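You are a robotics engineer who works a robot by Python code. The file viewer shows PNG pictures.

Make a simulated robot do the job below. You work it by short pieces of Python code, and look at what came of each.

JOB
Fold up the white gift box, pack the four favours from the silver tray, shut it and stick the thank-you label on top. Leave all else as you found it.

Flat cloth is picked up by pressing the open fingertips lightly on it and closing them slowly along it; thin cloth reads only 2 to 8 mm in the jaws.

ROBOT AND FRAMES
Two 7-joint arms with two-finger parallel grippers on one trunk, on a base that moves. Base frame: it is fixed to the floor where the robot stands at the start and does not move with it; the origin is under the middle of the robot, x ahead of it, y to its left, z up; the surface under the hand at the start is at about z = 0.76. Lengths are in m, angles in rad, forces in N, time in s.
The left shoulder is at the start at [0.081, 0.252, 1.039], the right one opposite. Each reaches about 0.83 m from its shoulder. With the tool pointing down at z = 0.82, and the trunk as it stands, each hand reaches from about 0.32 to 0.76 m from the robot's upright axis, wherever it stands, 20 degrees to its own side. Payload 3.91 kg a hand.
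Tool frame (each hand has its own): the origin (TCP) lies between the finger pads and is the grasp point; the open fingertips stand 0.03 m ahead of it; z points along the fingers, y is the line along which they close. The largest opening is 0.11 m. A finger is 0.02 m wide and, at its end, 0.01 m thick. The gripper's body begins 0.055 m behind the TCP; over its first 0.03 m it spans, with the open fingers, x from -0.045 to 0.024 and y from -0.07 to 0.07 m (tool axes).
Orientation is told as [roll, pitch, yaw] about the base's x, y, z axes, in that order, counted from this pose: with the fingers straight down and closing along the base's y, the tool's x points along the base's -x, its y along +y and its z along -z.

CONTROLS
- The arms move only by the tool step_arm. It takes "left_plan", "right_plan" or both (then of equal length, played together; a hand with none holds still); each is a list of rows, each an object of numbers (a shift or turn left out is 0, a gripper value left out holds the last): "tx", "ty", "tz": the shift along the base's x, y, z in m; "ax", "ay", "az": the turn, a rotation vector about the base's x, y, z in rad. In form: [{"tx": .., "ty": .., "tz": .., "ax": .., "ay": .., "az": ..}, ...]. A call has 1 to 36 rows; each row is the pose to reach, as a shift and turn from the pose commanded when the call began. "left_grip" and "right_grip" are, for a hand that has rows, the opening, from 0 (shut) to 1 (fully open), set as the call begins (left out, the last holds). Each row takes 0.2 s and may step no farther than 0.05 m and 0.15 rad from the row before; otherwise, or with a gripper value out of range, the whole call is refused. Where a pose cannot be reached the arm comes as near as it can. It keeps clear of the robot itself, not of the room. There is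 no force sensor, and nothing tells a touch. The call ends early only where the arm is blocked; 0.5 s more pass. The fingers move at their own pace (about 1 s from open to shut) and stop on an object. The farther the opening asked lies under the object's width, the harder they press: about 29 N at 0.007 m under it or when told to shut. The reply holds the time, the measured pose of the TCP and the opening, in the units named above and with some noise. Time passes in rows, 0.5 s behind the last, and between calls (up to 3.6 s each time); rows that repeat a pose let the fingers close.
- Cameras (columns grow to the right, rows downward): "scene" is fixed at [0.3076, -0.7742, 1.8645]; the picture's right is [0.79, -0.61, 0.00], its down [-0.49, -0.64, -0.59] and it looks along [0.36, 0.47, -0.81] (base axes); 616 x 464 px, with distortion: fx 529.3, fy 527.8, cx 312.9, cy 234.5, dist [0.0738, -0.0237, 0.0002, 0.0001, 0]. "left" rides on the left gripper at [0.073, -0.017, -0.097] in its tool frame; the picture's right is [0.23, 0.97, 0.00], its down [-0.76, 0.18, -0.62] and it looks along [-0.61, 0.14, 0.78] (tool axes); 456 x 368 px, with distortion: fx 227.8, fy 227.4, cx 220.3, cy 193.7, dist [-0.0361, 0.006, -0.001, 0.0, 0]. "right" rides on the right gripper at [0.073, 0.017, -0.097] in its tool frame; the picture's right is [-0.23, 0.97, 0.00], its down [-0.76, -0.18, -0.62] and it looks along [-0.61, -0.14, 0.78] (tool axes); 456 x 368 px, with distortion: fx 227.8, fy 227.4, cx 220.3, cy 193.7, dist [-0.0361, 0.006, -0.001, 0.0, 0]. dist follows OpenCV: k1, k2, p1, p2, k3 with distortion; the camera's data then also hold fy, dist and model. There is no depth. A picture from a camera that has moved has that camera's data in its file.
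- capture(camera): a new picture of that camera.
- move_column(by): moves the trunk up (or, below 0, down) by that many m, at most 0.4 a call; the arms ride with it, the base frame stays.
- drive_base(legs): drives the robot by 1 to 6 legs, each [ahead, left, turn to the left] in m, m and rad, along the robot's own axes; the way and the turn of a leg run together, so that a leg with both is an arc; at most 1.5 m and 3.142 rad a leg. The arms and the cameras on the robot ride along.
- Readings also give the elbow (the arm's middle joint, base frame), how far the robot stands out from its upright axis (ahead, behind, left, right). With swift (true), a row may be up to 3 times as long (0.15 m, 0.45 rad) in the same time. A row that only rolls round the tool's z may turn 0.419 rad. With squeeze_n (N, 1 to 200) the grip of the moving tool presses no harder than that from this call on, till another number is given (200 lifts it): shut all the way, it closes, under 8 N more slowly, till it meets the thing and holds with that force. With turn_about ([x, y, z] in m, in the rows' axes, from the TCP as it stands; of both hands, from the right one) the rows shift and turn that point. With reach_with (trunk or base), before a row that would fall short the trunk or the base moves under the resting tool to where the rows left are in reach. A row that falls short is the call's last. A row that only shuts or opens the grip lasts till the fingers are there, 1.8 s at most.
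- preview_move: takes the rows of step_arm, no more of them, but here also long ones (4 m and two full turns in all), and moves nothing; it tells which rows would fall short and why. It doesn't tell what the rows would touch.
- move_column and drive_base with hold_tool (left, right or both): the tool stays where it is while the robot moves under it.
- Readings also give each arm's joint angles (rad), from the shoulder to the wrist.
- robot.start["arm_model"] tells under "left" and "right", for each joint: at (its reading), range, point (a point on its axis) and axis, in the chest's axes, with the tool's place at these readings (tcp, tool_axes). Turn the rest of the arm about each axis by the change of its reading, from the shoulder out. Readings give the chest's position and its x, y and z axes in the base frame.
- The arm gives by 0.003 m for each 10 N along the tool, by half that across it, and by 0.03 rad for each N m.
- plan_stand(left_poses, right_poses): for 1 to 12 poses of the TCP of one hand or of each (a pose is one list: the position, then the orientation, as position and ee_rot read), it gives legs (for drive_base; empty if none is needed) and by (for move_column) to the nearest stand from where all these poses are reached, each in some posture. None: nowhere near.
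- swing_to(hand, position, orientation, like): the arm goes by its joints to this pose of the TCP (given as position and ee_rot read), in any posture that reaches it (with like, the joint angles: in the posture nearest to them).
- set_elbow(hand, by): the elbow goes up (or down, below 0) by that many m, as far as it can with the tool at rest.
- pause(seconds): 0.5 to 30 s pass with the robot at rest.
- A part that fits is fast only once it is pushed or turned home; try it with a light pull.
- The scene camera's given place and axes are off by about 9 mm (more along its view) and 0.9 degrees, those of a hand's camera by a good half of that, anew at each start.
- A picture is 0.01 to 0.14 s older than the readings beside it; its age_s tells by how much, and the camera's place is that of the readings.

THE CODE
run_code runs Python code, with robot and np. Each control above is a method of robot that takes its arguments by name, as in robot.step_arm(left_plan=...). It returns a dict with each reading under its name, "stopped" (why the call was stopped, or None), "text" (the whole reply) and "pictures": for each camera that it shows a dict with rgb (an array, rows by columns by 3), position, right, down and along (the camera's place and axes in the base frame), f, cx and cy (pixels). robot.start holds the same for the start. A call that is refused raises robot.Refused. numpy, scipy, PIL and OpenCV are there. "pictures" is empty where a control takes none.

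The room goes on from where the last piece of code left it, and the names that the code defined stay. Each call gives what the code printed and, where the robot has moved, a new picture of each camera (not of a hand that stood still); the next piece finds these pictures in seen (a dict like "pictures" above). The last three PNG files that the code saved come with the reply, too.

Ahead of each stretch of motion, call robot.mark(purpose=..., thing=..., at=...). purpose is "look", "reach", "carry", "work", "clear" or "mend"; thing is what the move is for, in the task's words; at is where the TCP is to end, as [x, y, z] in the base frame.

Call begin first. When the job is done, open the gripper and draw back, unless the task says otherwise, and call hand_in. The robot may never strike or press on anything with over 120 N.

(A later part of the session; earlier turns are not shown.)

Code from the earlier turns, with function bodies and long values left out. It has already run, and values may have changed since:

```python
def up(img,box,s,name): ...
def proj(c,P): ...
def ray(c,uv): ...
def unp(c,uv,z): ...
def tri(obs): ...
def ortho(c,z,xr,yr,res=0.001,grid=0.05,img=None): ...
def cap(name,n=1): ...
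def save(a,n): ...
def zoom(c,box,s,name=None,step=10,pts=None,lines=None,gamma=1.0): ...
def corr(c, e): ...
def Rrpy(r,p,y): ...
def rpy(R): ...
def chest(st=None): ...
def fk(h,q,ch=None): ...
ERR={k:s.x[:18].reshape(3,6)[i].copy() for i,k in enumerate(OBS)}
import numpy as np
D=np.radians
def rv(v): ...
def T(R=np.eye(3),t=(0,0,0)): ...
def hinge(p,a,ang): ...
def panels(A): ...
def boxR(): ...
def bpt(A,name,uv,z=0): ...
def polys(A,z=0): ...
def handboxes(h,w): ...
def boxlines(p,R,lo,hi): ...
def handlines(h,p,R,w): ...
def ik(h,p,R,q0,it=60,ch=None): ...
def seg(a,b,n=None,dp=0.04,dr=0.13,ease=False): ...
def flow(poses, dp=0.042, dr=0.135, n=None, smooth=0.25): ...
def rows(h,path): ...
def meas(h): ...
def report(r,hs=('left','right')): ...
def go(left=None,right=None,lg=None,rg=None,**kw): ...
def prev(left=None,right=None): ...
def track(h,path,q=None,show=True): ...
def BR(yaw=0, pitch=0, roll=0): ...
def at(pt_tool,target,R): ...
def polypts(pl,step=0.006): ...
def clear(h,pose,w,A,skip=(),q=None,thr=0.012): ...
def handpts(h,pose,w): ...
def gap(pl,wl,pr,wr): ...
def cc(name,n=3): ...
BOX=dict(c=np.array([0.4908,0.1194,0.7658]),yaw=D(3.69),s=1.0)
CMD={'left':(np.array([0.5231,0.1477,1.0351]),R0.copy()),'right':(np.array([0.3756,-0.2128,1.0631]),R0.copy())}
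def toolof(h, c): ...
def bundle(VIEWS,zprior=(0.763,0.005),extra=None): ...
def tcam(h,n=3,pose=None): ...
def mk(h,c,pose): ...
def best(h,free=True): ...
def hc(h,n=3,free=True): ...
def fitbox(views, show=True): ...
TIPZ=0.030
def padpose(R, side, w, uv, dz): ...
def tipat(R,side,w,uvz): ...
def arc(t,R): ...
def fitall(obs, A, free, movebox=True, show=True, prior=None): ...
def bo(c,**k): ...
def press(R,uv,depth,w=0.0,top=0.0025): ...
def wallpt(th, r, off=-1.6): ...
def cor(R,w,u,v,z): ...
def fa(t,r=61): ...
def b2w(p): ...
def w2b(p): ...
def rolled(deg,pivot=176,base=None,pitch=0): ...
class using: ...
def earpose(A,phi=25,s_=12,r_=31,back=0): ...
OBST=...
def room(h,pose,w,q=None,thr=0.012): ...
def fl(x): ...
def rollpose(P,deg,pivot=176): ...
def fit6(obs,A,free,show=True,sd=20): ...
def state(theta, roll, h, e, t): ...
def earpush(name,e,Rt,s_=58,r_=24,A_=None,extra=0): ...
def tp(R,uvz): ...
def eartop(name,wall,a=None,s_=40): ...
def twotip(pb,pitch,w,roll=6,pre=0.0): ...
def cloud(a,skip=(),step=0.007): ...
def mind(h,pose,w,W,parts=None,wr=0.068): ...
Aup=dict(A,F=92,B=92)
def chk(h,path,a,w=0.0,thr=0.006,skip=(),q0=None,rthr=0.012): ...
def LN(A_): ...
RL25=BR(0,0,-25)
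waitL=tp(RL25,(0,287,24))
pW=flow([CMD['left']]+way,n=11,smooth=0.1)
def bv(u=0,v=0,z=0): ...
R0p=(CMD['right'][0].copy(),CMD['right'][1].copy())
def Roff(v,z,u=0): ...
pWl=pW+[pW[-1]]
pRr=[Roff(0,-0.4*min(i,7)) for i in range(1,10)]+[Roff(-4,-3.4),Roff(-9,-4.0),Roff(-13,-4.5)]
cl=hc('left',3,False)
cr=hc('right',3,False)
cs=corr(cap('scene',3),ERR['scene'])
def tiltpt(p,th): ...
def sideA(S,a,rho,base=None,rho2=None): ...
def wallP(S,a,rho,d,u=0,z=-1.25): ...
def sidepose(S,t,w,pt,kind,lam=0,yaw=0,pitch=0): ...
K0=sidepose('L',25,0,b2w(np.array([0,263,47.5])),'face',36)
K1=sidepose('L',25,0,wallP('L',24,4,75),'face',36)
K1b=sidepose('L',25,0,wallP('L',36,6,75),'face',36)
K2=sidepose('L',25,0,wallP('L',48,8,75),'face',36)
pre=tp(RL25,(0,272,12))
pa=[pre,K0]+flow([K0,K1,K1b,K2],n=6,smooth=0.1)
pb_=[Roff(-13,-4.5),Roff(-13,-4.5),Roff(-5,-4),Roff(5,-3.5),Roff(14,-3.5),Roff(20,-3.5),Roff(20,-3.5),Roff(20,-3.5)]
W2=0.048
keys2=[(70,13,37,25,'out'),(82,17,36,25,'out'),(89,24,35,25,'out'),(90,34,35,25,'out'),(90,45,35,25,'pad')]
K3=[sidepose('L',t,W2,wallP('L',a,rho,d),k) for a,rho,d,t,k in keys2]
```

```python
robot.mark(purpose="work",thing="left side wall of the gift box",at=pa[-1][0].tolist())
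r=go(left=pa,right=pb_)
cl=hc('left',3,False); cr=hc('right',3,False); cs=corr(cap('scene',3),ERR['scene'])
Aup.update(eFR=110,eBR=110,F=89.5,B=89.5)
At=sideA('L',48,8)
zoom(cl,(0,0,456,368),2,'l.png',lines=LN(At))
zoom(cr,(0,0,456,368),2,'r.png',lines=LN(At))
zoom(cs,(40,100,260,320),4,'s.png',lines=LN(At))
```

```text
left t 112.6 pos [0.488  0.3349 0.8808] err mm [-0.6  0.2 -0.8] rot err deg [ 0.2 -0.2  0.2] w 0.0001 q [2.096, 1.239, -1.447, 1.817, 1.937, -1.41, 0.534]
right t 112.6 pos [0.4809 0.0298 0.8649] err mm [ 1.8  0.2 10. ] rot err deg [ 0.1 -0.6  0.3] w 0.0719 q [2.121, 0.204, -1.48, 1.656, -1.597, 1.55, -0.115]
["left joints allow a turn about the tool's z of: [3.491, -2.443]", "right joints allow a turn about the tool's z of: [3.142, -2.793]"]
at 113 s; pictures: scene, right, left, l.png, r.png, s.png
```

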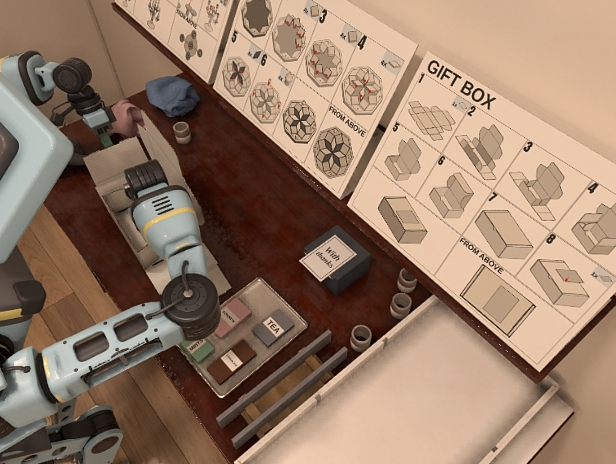

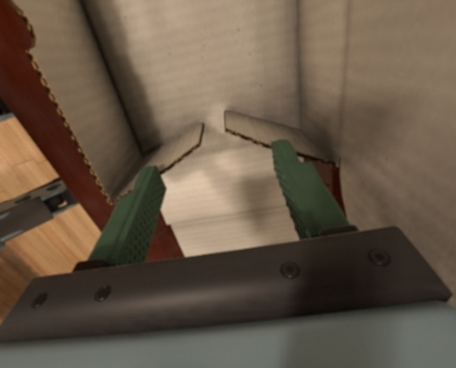

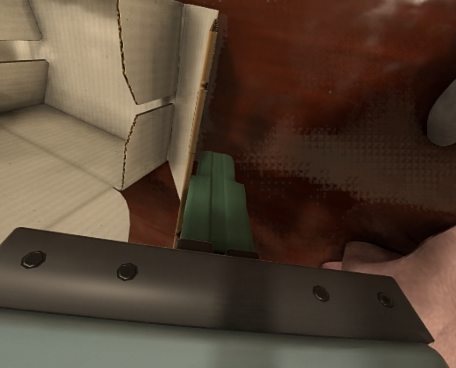

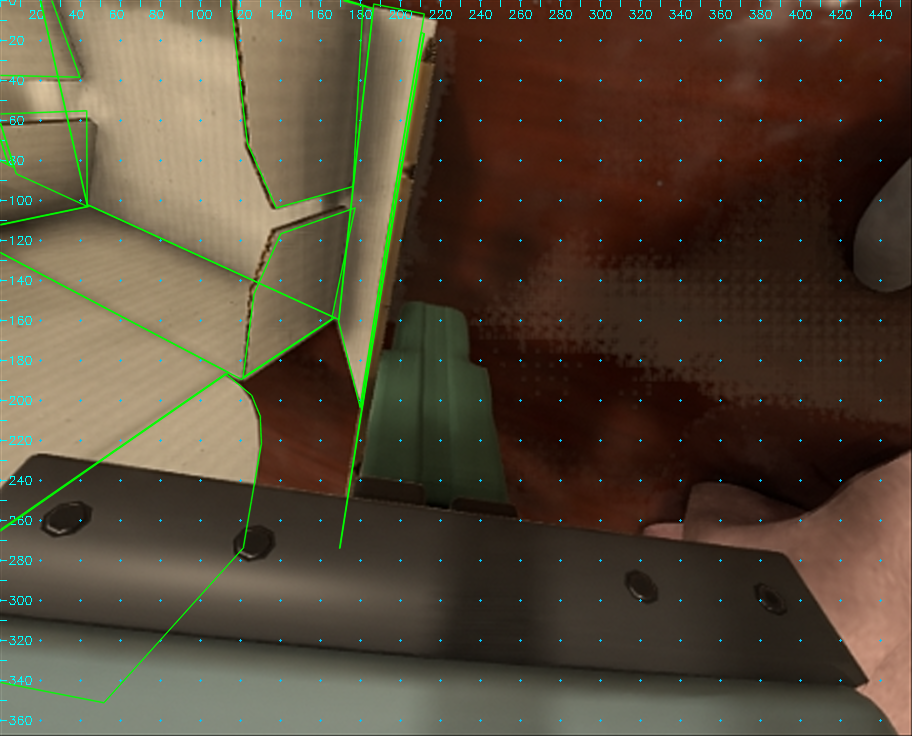

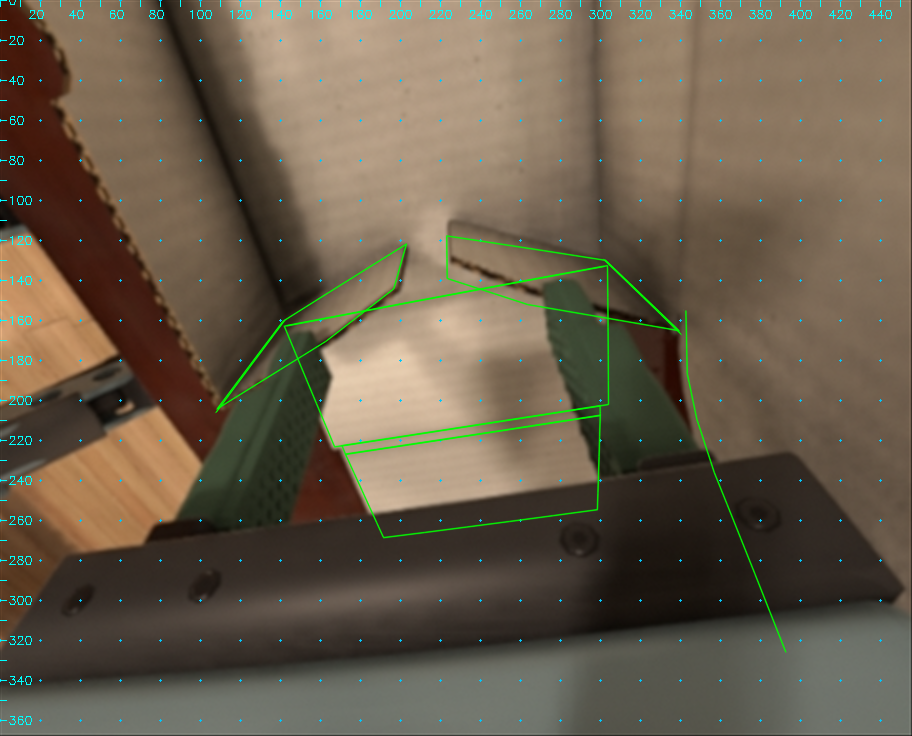

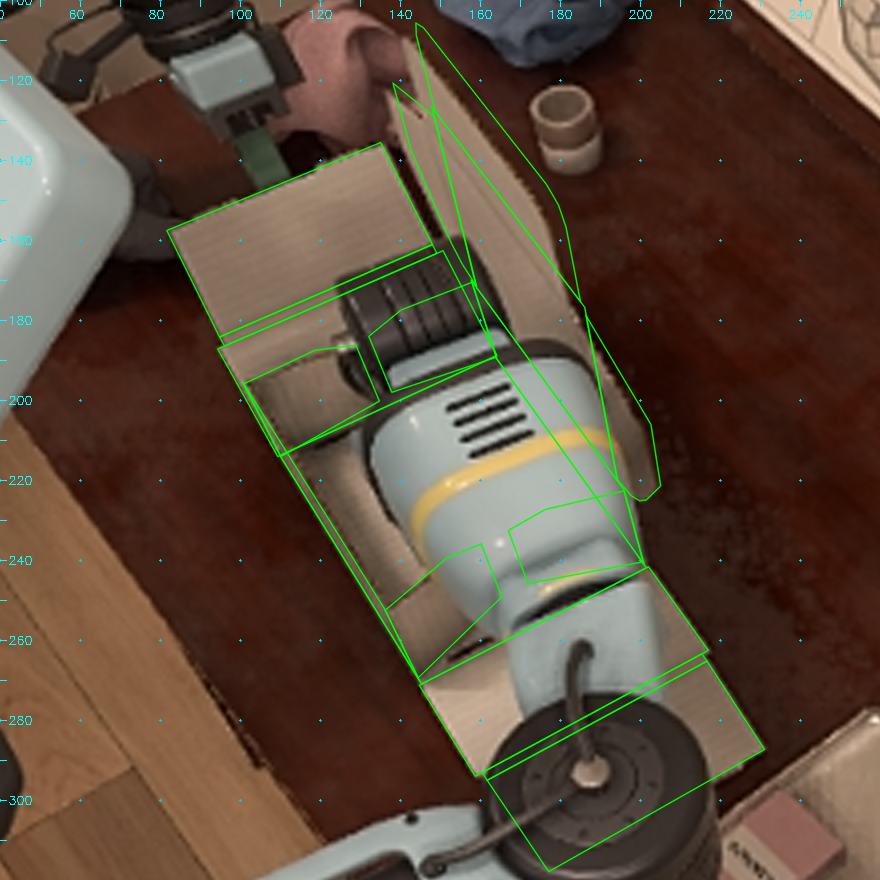

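```python
zoom(cl,(0,0,230,250),4,'l.png',gamma=0.8,lines=None)
zoom(cr,(80,80,380,270),3,'r.png',gamma=0.8)
zoom(cs,(120,95,220,235),7,'s.png',gamma=0.8)
```

```text
at 113 s; pictures: l.png, r.png, s.png
```

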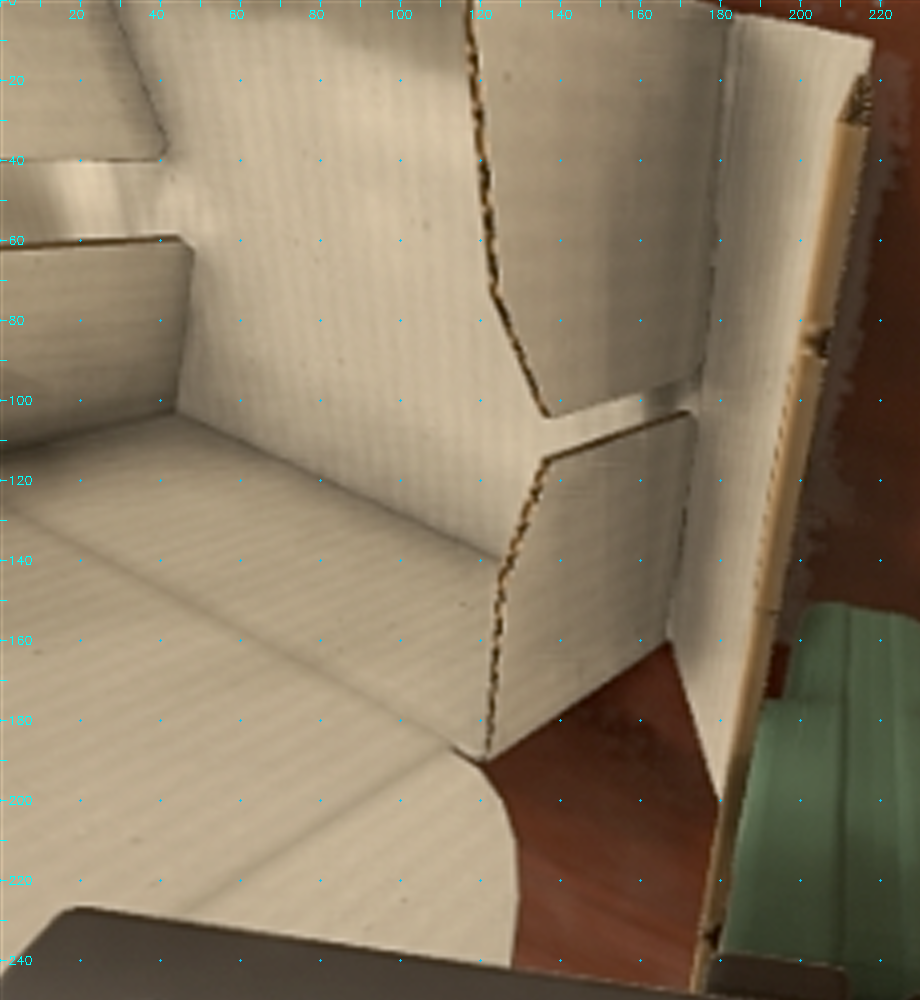

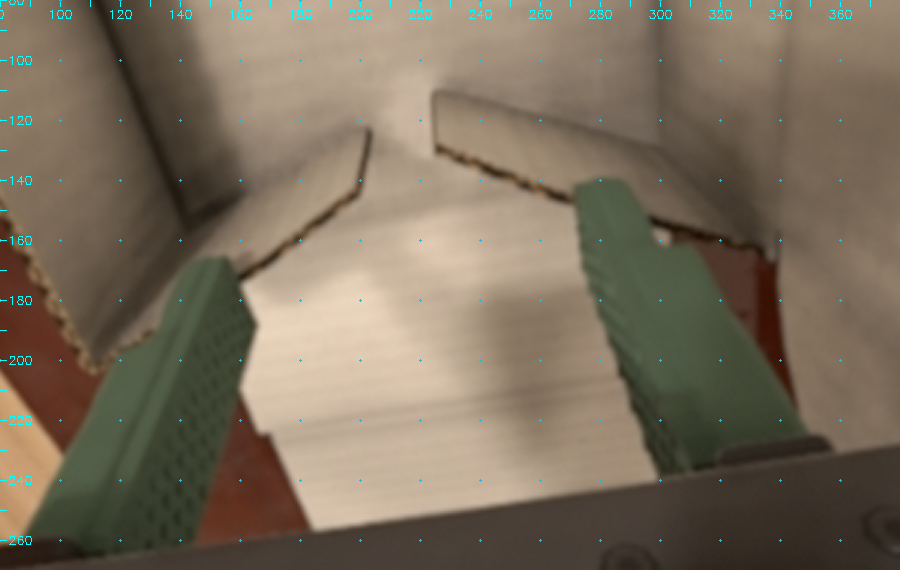

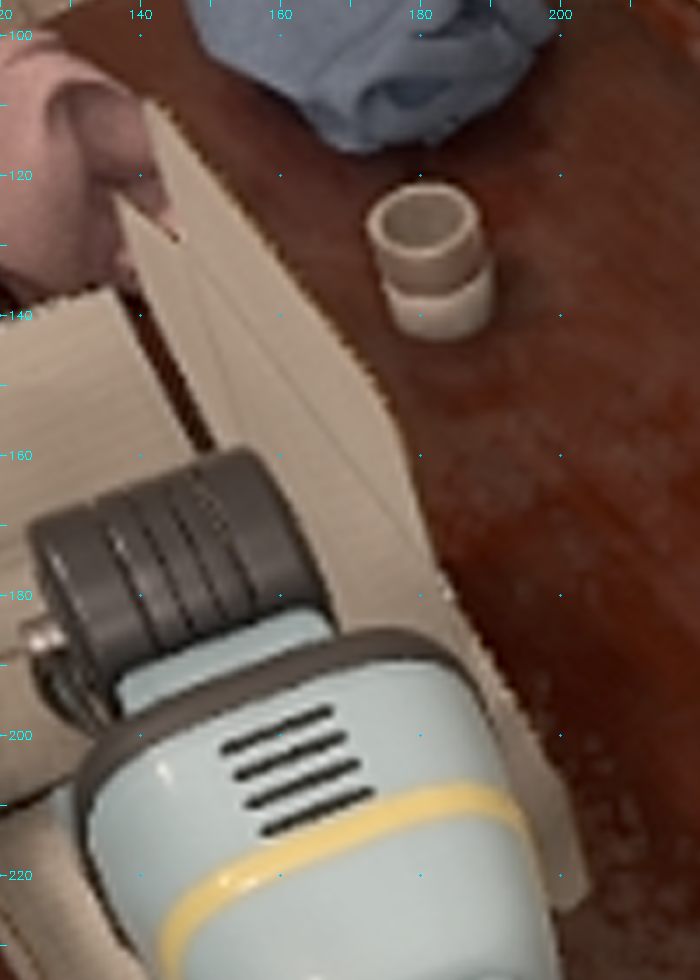

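```python
At=sideA('L',48,8)
ob=bo(cl,cLb=(167,160.5),cRb=(44,103))+bo(cr,cRf=(141.5,156),cRb=(300,130),nRf=(166,224))
ob+=[(cl,'B',(152.0,104.5,0),(121.5,190)),(cr,'B',(152.0,-104.5,0),(335,163.5)),(cr,'F',(-152,-104.5,0),(110.5,204)),
     (cs,'dL',(272.7,166.5,0),(136.5,122.5)),(cs,'tuck',(305,92,0),(175,153)) ,
     (cl,'eBL',(136,176.7,0),(136,114.5)),(cl,'eFL',(-136,176.7,0),(137,104)),(cl,'eBL',(149,152,0),(125,145)),(cl,'eFL',(-149,152,0),(123.5,73)),
     (cr,'eBR',(136,-176.7,0),(225,129.5)),(cr,'eFR',(-136,-176.7,0),(199.5,144.5)),(cl,'oL',(-77.5,185.8,0),(218,10)),(cl,'oL',(77.5,185.8,0),(180,201))]
ob=[o_ for o_ in ob if o_[1]!='tuck']
o=fitall(ob,At,['F','B','lid','eBL','eFL','eBR','eFR','oL'],movebox=False)
for nm,uv in [('B',(153.7,104.5)),('dL',(219,165.7)),('dL',(272.7,166.5)),('F',(-153.7,104.5))]: print(nm,w2b(bpt(o,nm,uv,1.25)).round(1))
```

```text
box [0.4826 0.1255] -1.65 {'F': np.float64(90.6), 'B': np.float64(90.0), 'lid': np.float64(-1.3), 'eBL': np.float64(86.2), 'eFL': np.float64(86.5), 'eBR': np.float64(115.0), 'eFR': np.float64(109.1), 'oL': np.float64(45.8)} res [-0.6 -0.3  0.2  1.  -1.2  4.7  4.  -0.2  0.9  0.1 -0.2 -2.   3.2  1.8
 -0.3 -0.1 -0.5 -1.3  0.8 -0.9  0.2  0.5 -0.3 -0.5 -0.4 -0.1 -0.8 -0.2
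  0.2 -0.1 -1.2 -1.8  2.9  2.5]
B [ 74.8 104.5  77.7]
dL [ 76.3 165.7 143. ]
dL [ 77.5 166.5 196.7]
F [-74.  104.5  77.7]
at 113 s; pictures: none, as the robot has not moved
```

```python
Aup.update(F=89.5,B=89,lid=-1.3,eBL=88,eFL=88,eBR=115,eFR=109)
pa2=flow([K2]+K3,n=9,smooth=0.08)
for P_ in pa2: print(w2b(P_[0]+P_[1][:,2]*TIPZ).round(1))
pb2=[Roff(20,-3.3,-0.5)]*len(pa2)
robot.mark(purpose="work",thing="left side wall of the gift box",at=pa2[-1][0].tolist())
r=go(left=pa2,right=pb2,lg=W2/0.11,rg=0.0757/0.11,squeeze_n=200)
cl=hc('left',3,False); cr=hc('right',3,False); cs=corr(cap('scene',3),ERR['scene'])
At=sideA('L',90,45)
zoom(cl,(0,0,456,368),2,'l.png',lines=LN(At))
zoom(cr,(0,0,456,368),2,'r.png',lines=LN(At))
zoom(cs,(40,100,260,320),4,'s.png',lines=LN(At))
```

```text
[  0.  186.9  94.4]
[  0.  172.   99.3]
[ -0.  156.9 102.1]
[  0.  141.5 102. ]
[ -0.  126.8  99.4]
[ -0.  113.2  93.6]
[  0.  103.2  83.9]
[ 0.  94.  76.5]
[-0.  89.8 73.3]
left t 114.7 pos [0.4851 0.2293 0.863 ] err mm [-0.4  0.7  0.1] rot err deg [-0.3 -0.1 -0.1] w 0.0478 q [2.023, 1.056, -1.438, 1.936, 1.819, -1.285, 0.806]
right t 114.7 pos [0.4807 0.0316 0.8645] err mm [2.1 2.  9.4] rot err deg [ 0.6 -0.3  0.2] w 0.0746 q [2.103, 0.206, -1.487, 1.651, -1.604, 1.532, -0.122]
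["left joints allow a turn about the tool's z of: [3.84, -2.269]", "right joints allow a turn about the tool's z of: [3.142, -2.793]"]
at 115 s; pictures: scene, left, l.png, r.png, s.png
```

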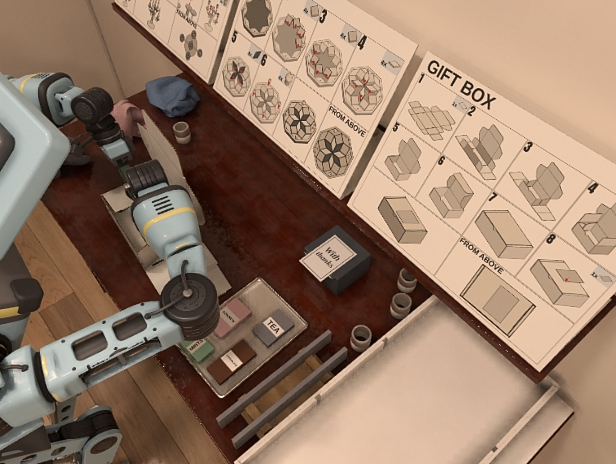

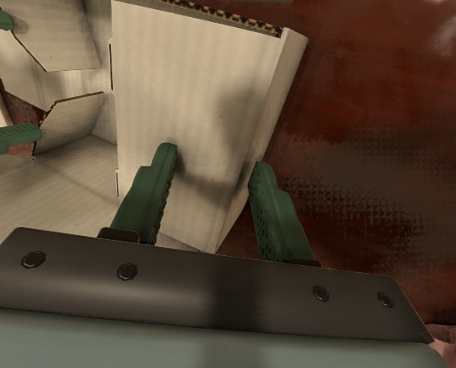

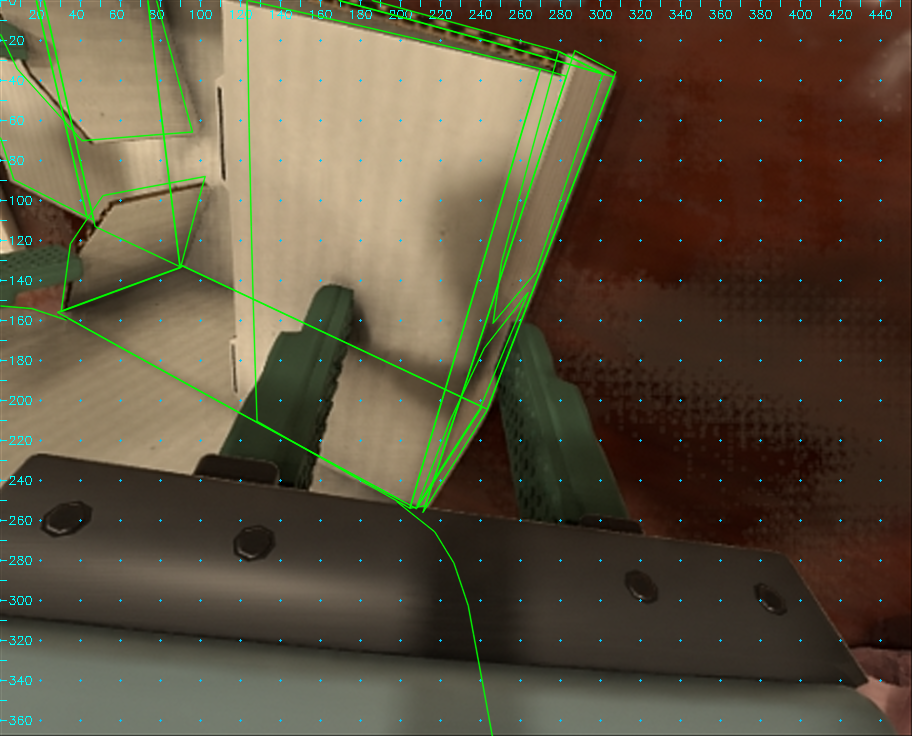

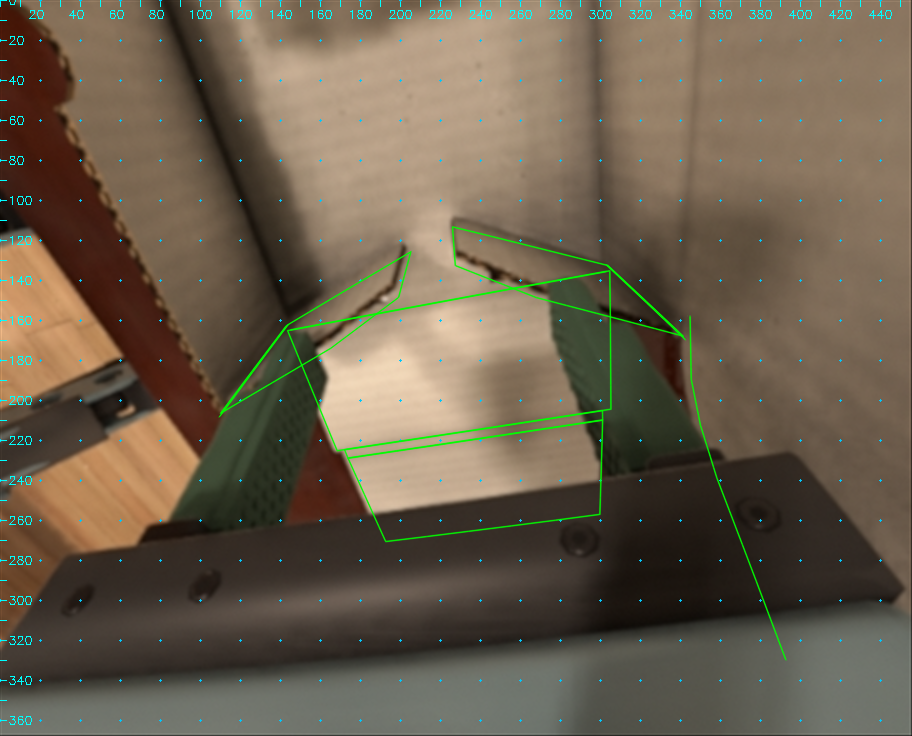

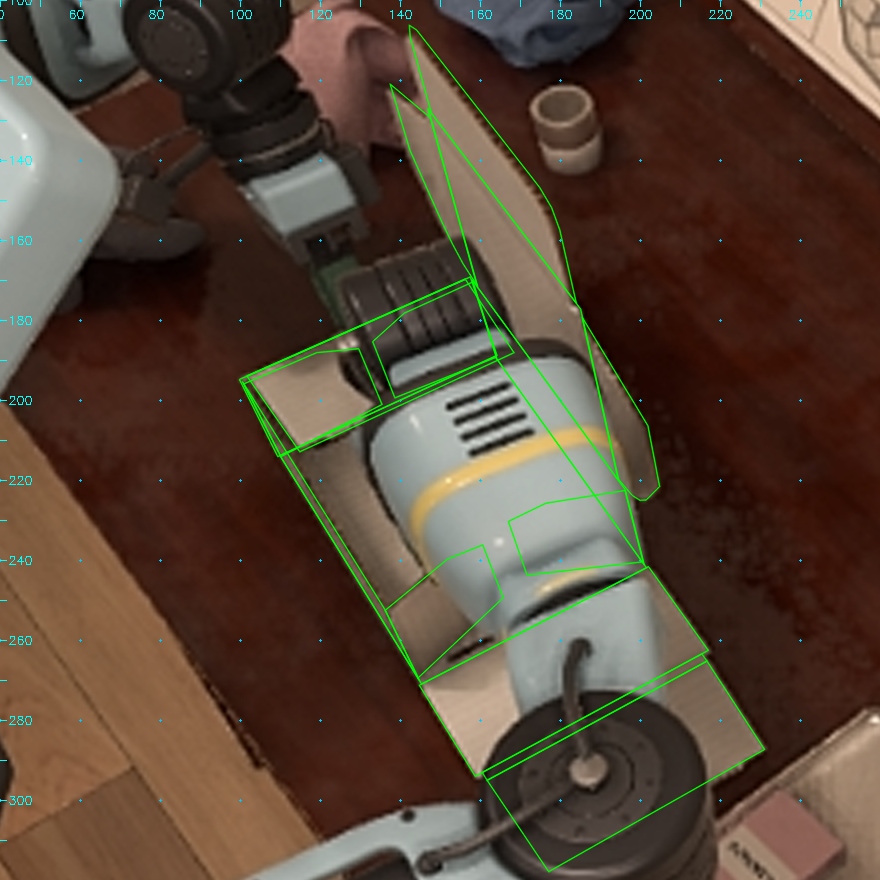

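```python
zoom(cl,(90,0,330,120),4,'l.png',gamma=0.8,lines=None)
zoom(cr,(80,80,380,270),3,'r.png',gamma=0.8)
zoom(cl,(0,0,130,200),4,'l2.png',gamma=0.8,lines=None)
W2=0.048
def gripside(S,t,w,vout,zin,kind='outer'):
    # pose with the outer pad's tip corner at |v|=vout and the inner pad's tip corner at height zin
    sg=1 if S=='L' else -1
    R_=BR(0,0,-sg*t)
    vin=vout-w*1e3*np.cos(D(t))
    return at(np.array([0,-sg*w/2,TIPZ]),b2w(np.array([0,sg*vin,zin])),R_)
kk=[(24,111,72),(20,110.5,60),(15,110.5,49),(10,113,39),(5,117,32),(2,120,28)]
KD=[gripside('L',t,W2,vo,zi) for t,vo,zi in kk]
for (t,vo,zi),P_ in zip(kk,KD):
    vin=vo-48*np.cos(D(t)); tot=90+np.degrees(np.arctan2(80-zi,101.5-vin)); d_=np.hypot(80-zi,101.5-vin)
    print(t,round(vin,1),zi,'ridge',round(tot),'d',round(d_),fl(clear('left',P_,W2,sideA('L',90,tot/2),thr=0.012)),gap(P_,W2,CMD['right'],0.075))
print(robot.preview_move(left_plan=rows('left',KD))['text'])
```

```text
24 67.1 72 ridge 103 d 35 [('eBL', 'f+', 4.2), ('eFL', 'f+', 4.0), ('oL', 'f+', 2.9), ('iL', 'f-', 0.0)] 64.5
20 65.4 60 ridge 119 d 41 [('eBL', 'f+', 3.3), ('eFL', 'f+', 3.2), ('oL', 'f+', 2.2), ('oL', 'g+', 10.7), ('iL', 'f-', 0.1)] 61.1
15 64.1 49 ridge 130 d 49 [('eBL', 'f+', 3.6), ('eBL', 'g+', 9.6), ('eFL', 'f+', 3.5), ('eFL', 'g+', 9.6), ('oL', 'f+', 2.2), ('oL', 'g+', 8.7), ('iL', 'f-', 0.7)] 53.7
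10 65.7 39 ridge 139 d 54 [('eBL', 'f+', 6.0), ('eBL', 'g+', 10.0), ('eFL', 'f+', 5.9), ('eFL', 'g+', 10.0), ('oL', 'f+', 4.7), ('oL', 'g+', 9.1), ('iL', 'f-', 0.9)] 51.5
5 69.2 32 ridge 146 d 58 [('eBL', 'f+', 9.7), ('eFL', 'f+', 9.7), ('oL', 'f+', 8.7), ('oL', 'g+', 10.9), ('iL', 'f-', 1.1)] 51.0
2 72.0 28 ridge 150 d 60 [('oL', 'f+', 11.7), ('iL', 'f-', 0.6)] 42.2
every row is in reach
at 115 s; pictures: scene, l.png, r.png, l2.png
```

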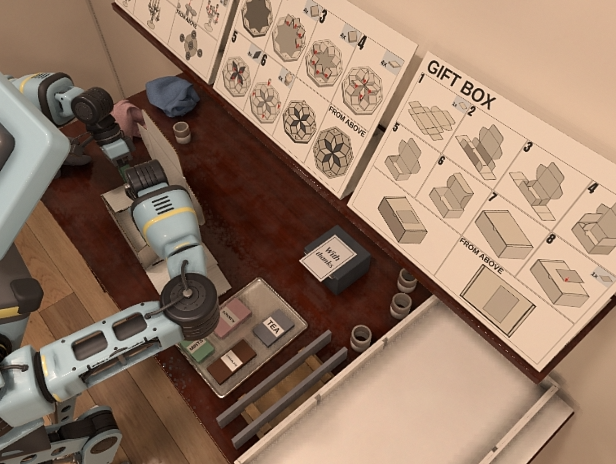

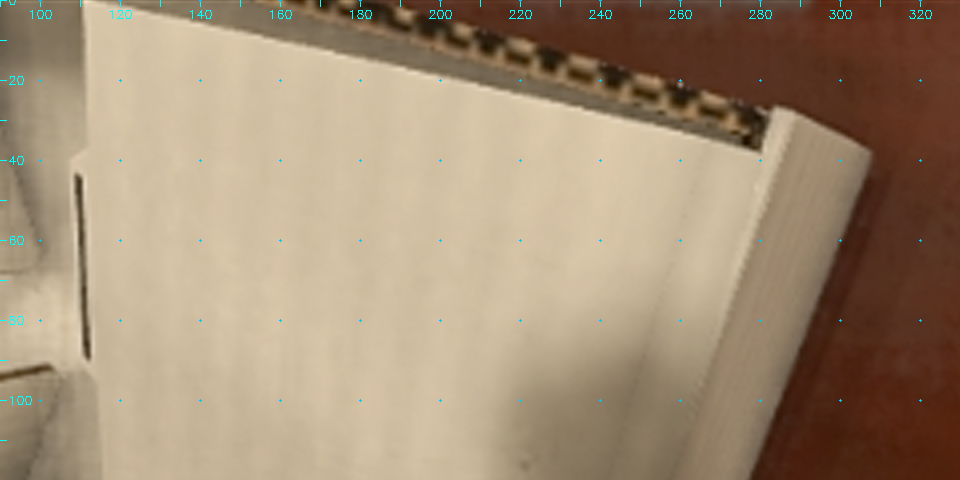

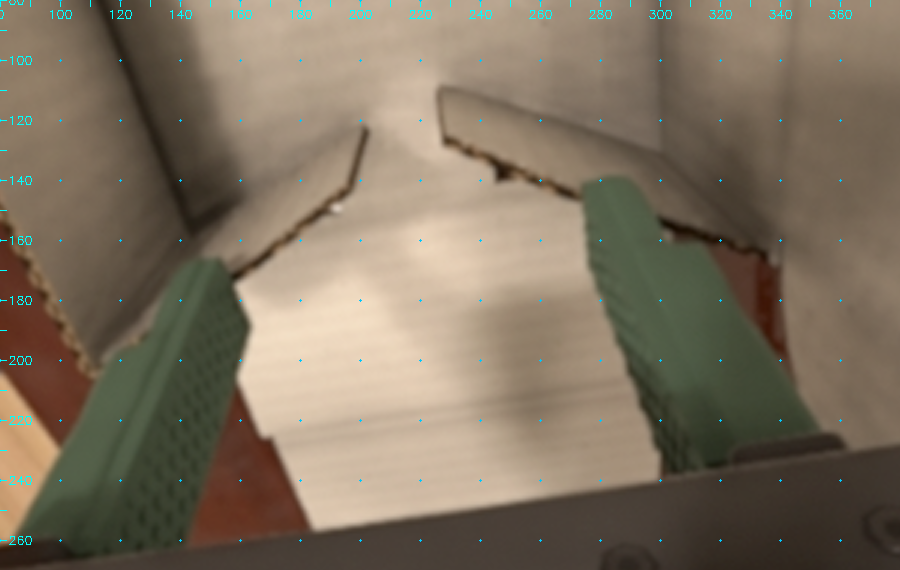

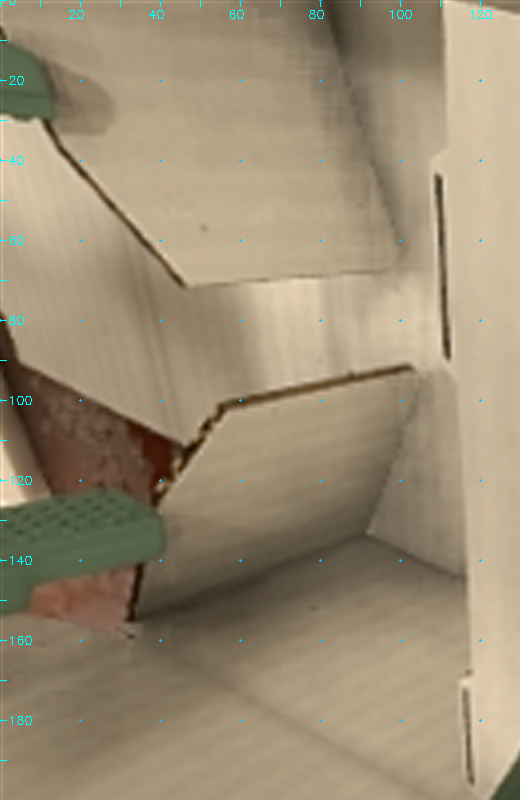

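```python
robot.mark(purpose="work",thing="left inner wall of the gift box",at=KD[-1][0].tolist())
r=go(left=KD)
cl=hc('left',3,False); cr=hc('right',3,False); cs=corr(cap('scene',3),ERR['scene'])
At=sideA('L',90,75)
zoom(cl,(0,0,456,368),2,'l.png',lines=LN(At))
zoom(cr,(0,0,456,368),2,'r.png',lines=LN(At))
print([l for l in r['text'].split('\n') if not l.startswith(('left','right','chest','robot','stands','trunk'))])
```

```text
left t 116.4 pos [0.4843 0.2238 0.8201] err mm [-1.1  0.7  0.8] rot err deg [-0.4 -0.  -0. ] w 0.0482 q [2.065, 0.876, -1.571, 1.955, 1.515, -1.494, 1.049]
right t 116.4 pos [0.4807 0.0316 0.8645] err mm [2.1 2.  9.4] rot err deg [ 0.6 -0.2  0.2] w 0.0746 q [2.103, 0.206, -1.487, 1.651, -1.604, 1.532, -0.122]
["left joints allow a turn about the tool's z of: [4.014, -1.92]"]
['t: 116.4']
at 116 s; pictures: scene, left, l.png, r.png
```

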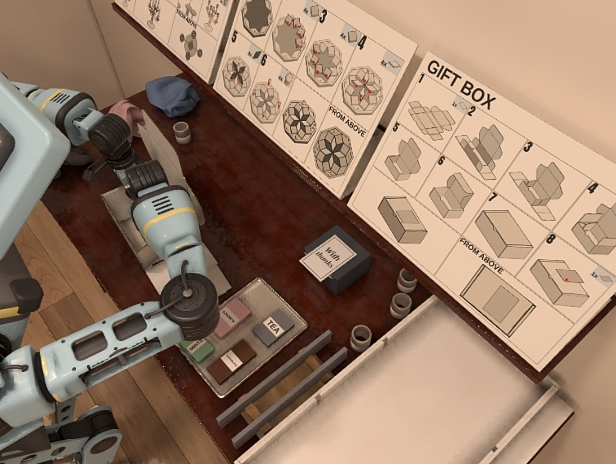

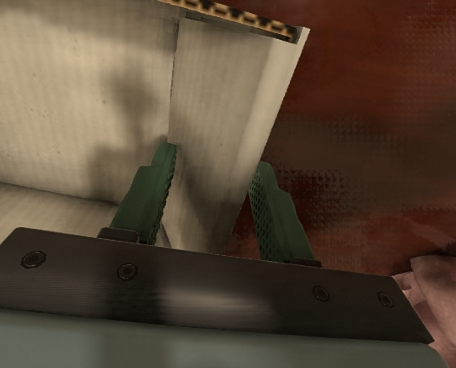

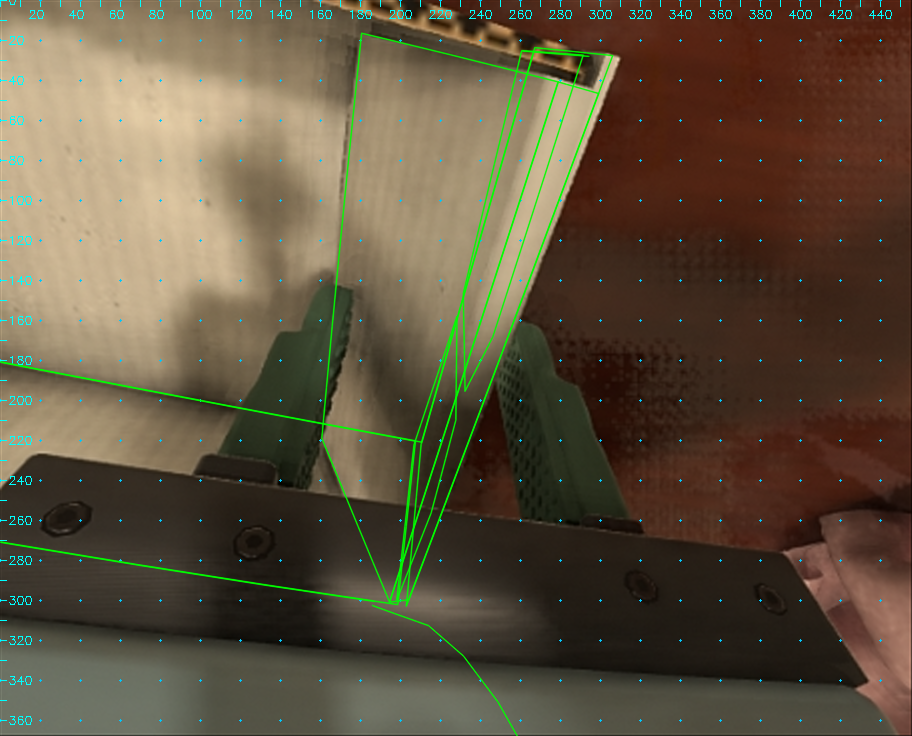

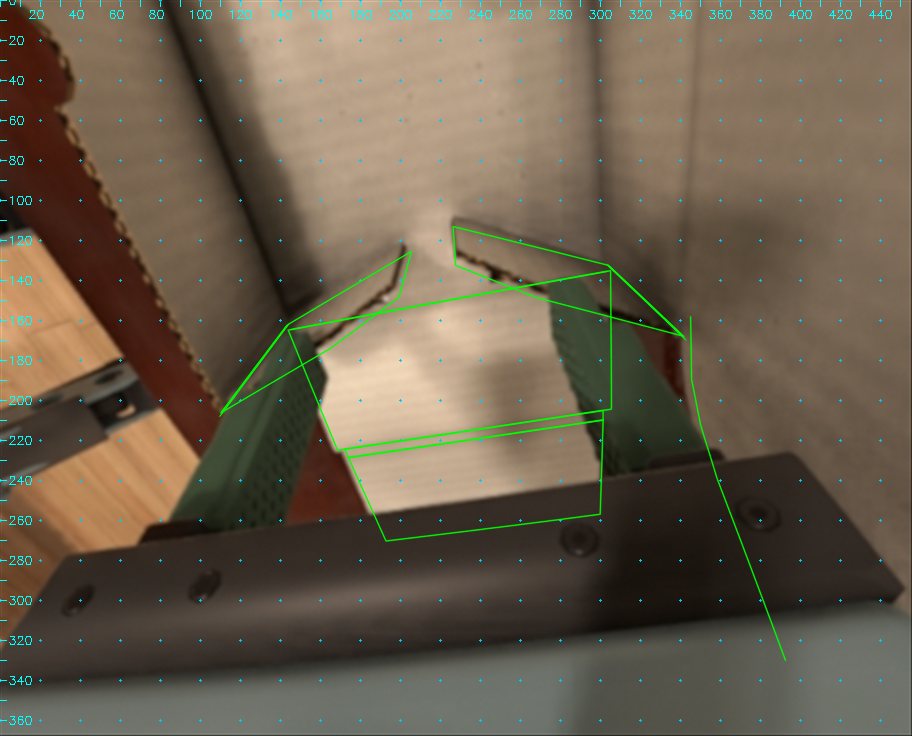

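```python
def extra(r): return [l for l in r['text'].split('\n') if not l.startswith(('left_','right_','left j','right j','chest','robot','stands','trunk'))]
PC=tp(BR(0,0,0),(0,105.0,25))
robot.mark(purpose="work",thing="left inner wall of the gift box",at=PC[0].tolist())
r=go(left=seg(CMD['left'],PC,n=2),lg=0.034/0.11); print(extra(r))
cl=hc('left',3,False)
zoom(cl,(0,0,456,368),2,'l0.png',lines=LN(sideA('L',90,84)))
r=go(left=[PC],lg=0.0,squeeze_n=200); print(extra(r))
cl=hc('left',3,False); cr=hc('right',3,False); cs=corr(cap('scene',3),ERR['scene'])
At=sideA('L',90,90)
zoom(cl,(0,0,456,368),2,'l.png',lines=LN(At))
zoom(cl,(100,0,320,200),4,'l2.png',gamma=0.7)
```

```text
left t 117.5 pos [0.4842 0.2285 0.8173] err mm [-1.4 -2.8  0.2] rot err deg [-0.5  0.1 -0.2] w 0.0355 q [2.082, 0.873, -1.602, 1.953, 1.503, -1.503, 1.049]
right t 117.5 pos [0.4807 0.0315 0.8645] err mm [2.1 1.9 9.4] rot err deg [ 0.6 -0.2  0.2] w 0.0746 q [2.1, 0.206, -1.489, 1.651, -1.606, 1.529, -0.122]
["left joints allow a turn about the tool's z of: [4.014, -1.92]"]
['t: 117.5']
left t 118.4 pos [0.486  0.2335 0.8199] err mm [0.4 2.2 2.8] rot err deg [ 0.  0. -0.] w 0.0091 q [2.086, 0.878, -1.602, 1.951, 1.503, -1.511, 1.045]
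right t 118.4 pos [0.4802 0.0319 0.8647] err mm [1.6 2.3 9.6] rot err deg [ 0.5 -0.2  0.2] w 0.0746 q [2.1, 0.206, -1.489, 1.651, -1.604, 1.531, -0.124]
["left joints allow a turn about the tool's z of: [4.014, -1.92]"]
['t: 118.4']
at 118 s; pictures: scene, left, l0.png, l.png, l2.png
```

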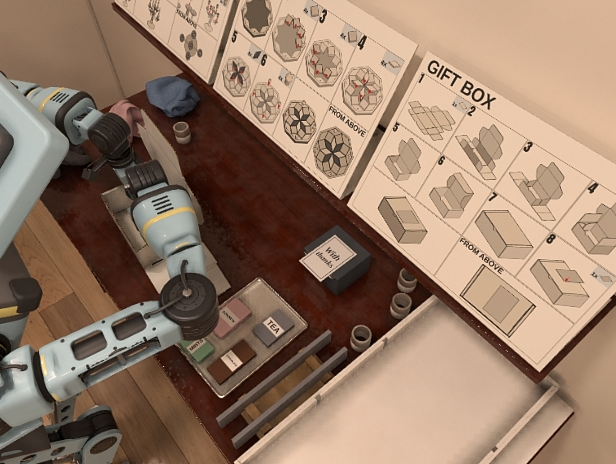

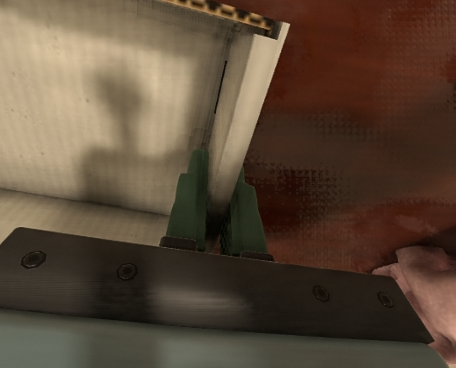

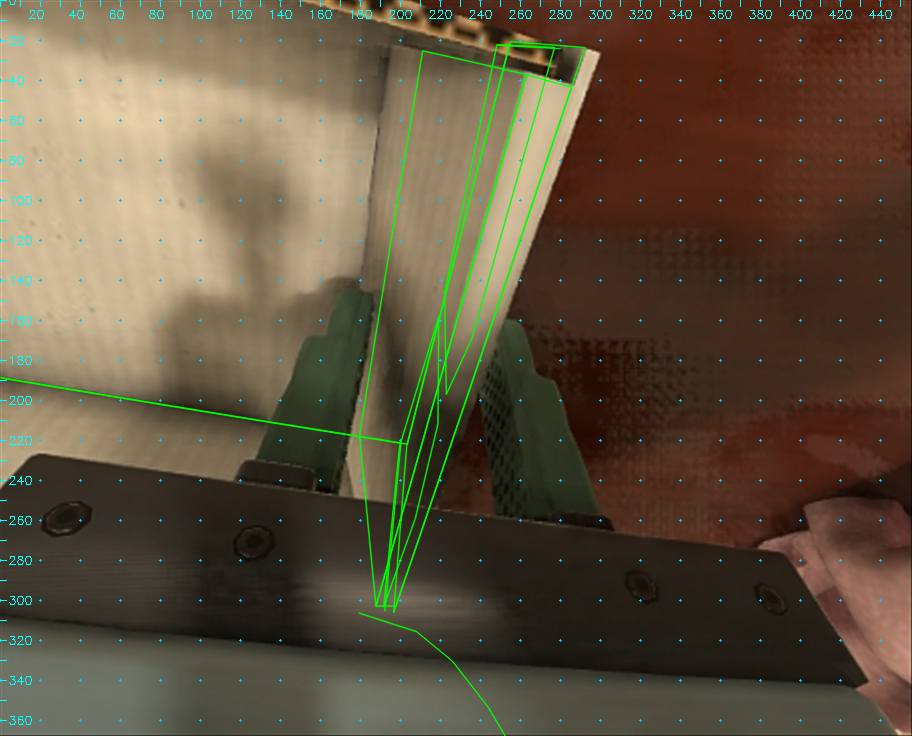

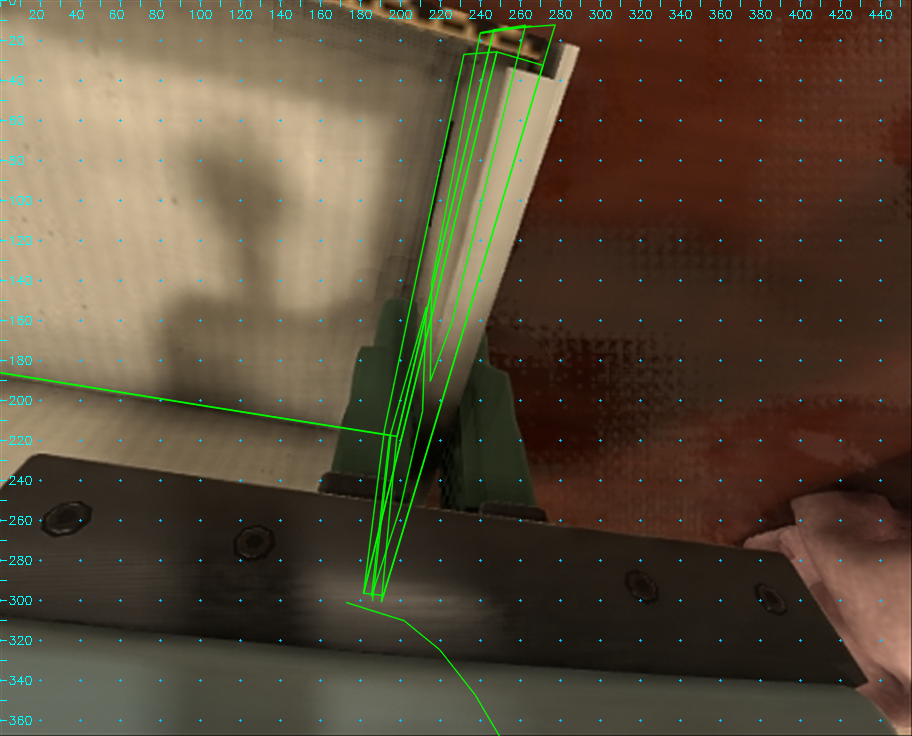

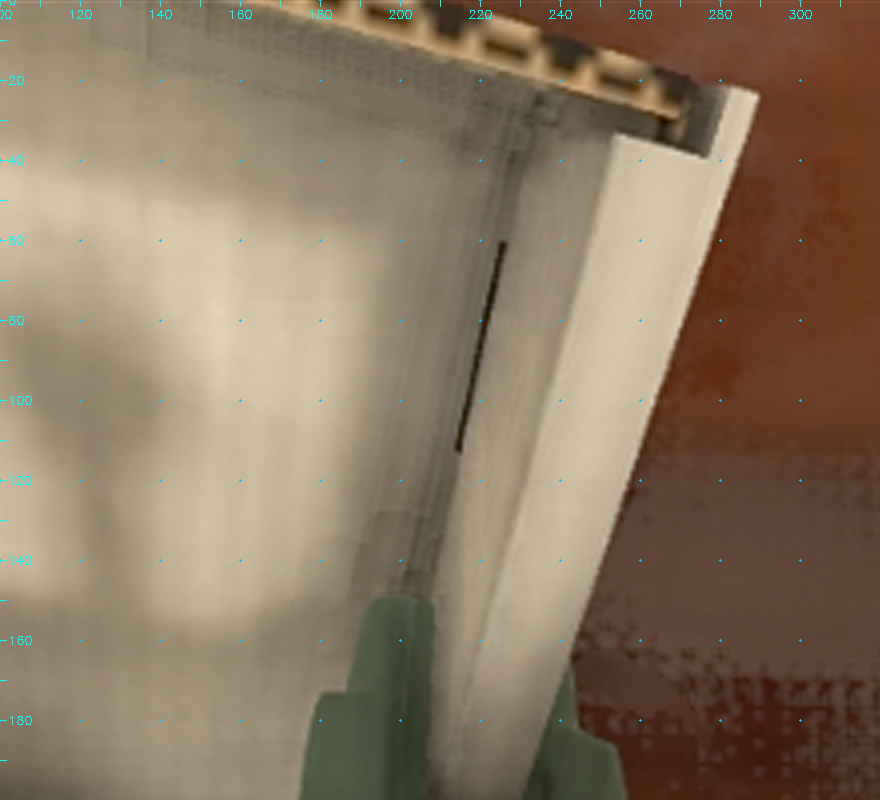

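```python
cl=hc('left',8,False)
sl=[np.array([b2w(np.array(p)) for p in [(-55.8,99,1.25),(-24.5,99,1.25),(-24.5,103,1.25),(-55.8,103,1.25),(-55.8,99,1.25)]])]
zoom(cl,(195,15,295,135),8,'l.png',gamma=0.6)
zoom(cl,(195,15,295,135),8,'l2.png',gamma=0.6,lines=sl)
for px in [(225.5,60),(214.5,113)]:
    print([w2b(unp(cl,px,BOX['c'][2]+z*1e-3)).round(1) for z in (1.25,3,5)])
def onplane(c,px,axis,val):
    a=w2b(unp(c,px,0.76)); b=w2b(np.array(c['position']))
    t=(val-b[axis])/(a[axis]-b[axis]); return b+(a-b)*t
print('ridge inner corner',onplane(cl,(253.5,33.5),0,-73).round(1),'ridge outer',onplane(cl,(277,39),0,-73).round(1),'outer wall corner',onplane(cl,(289.5,23),0,-77.5).round(1),onplane(cl,(282.5,21.5),0,-77.5).round(1))
print('F top end',onplane(cl,(270,28),2,77.7).round(1))
zoom(cs,(70,150,170,240),8,'s.png',gamma=0.8)
```

```text
[array([-54.3, 102. ,   1.2]), array([-54.6, 101.9,   3. ]), array([-54.8, 101.8,   5. ])]
[array([-22.7, 102.3,   1.2]), array([-23.3, 102.2,   3. ]), array([-24. , 102.1,   5. ])]
ridge inner corner [-73.   93.1 152.2] ridge outer [-73.   93.  152.3] outer wall corner [-77.5 120.5  44.1] [-77.5 118.7  39.4]
F top end [-73.9 107.3  77.7]
at 118 s; pictures: l.png, l2.png, s.png
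```

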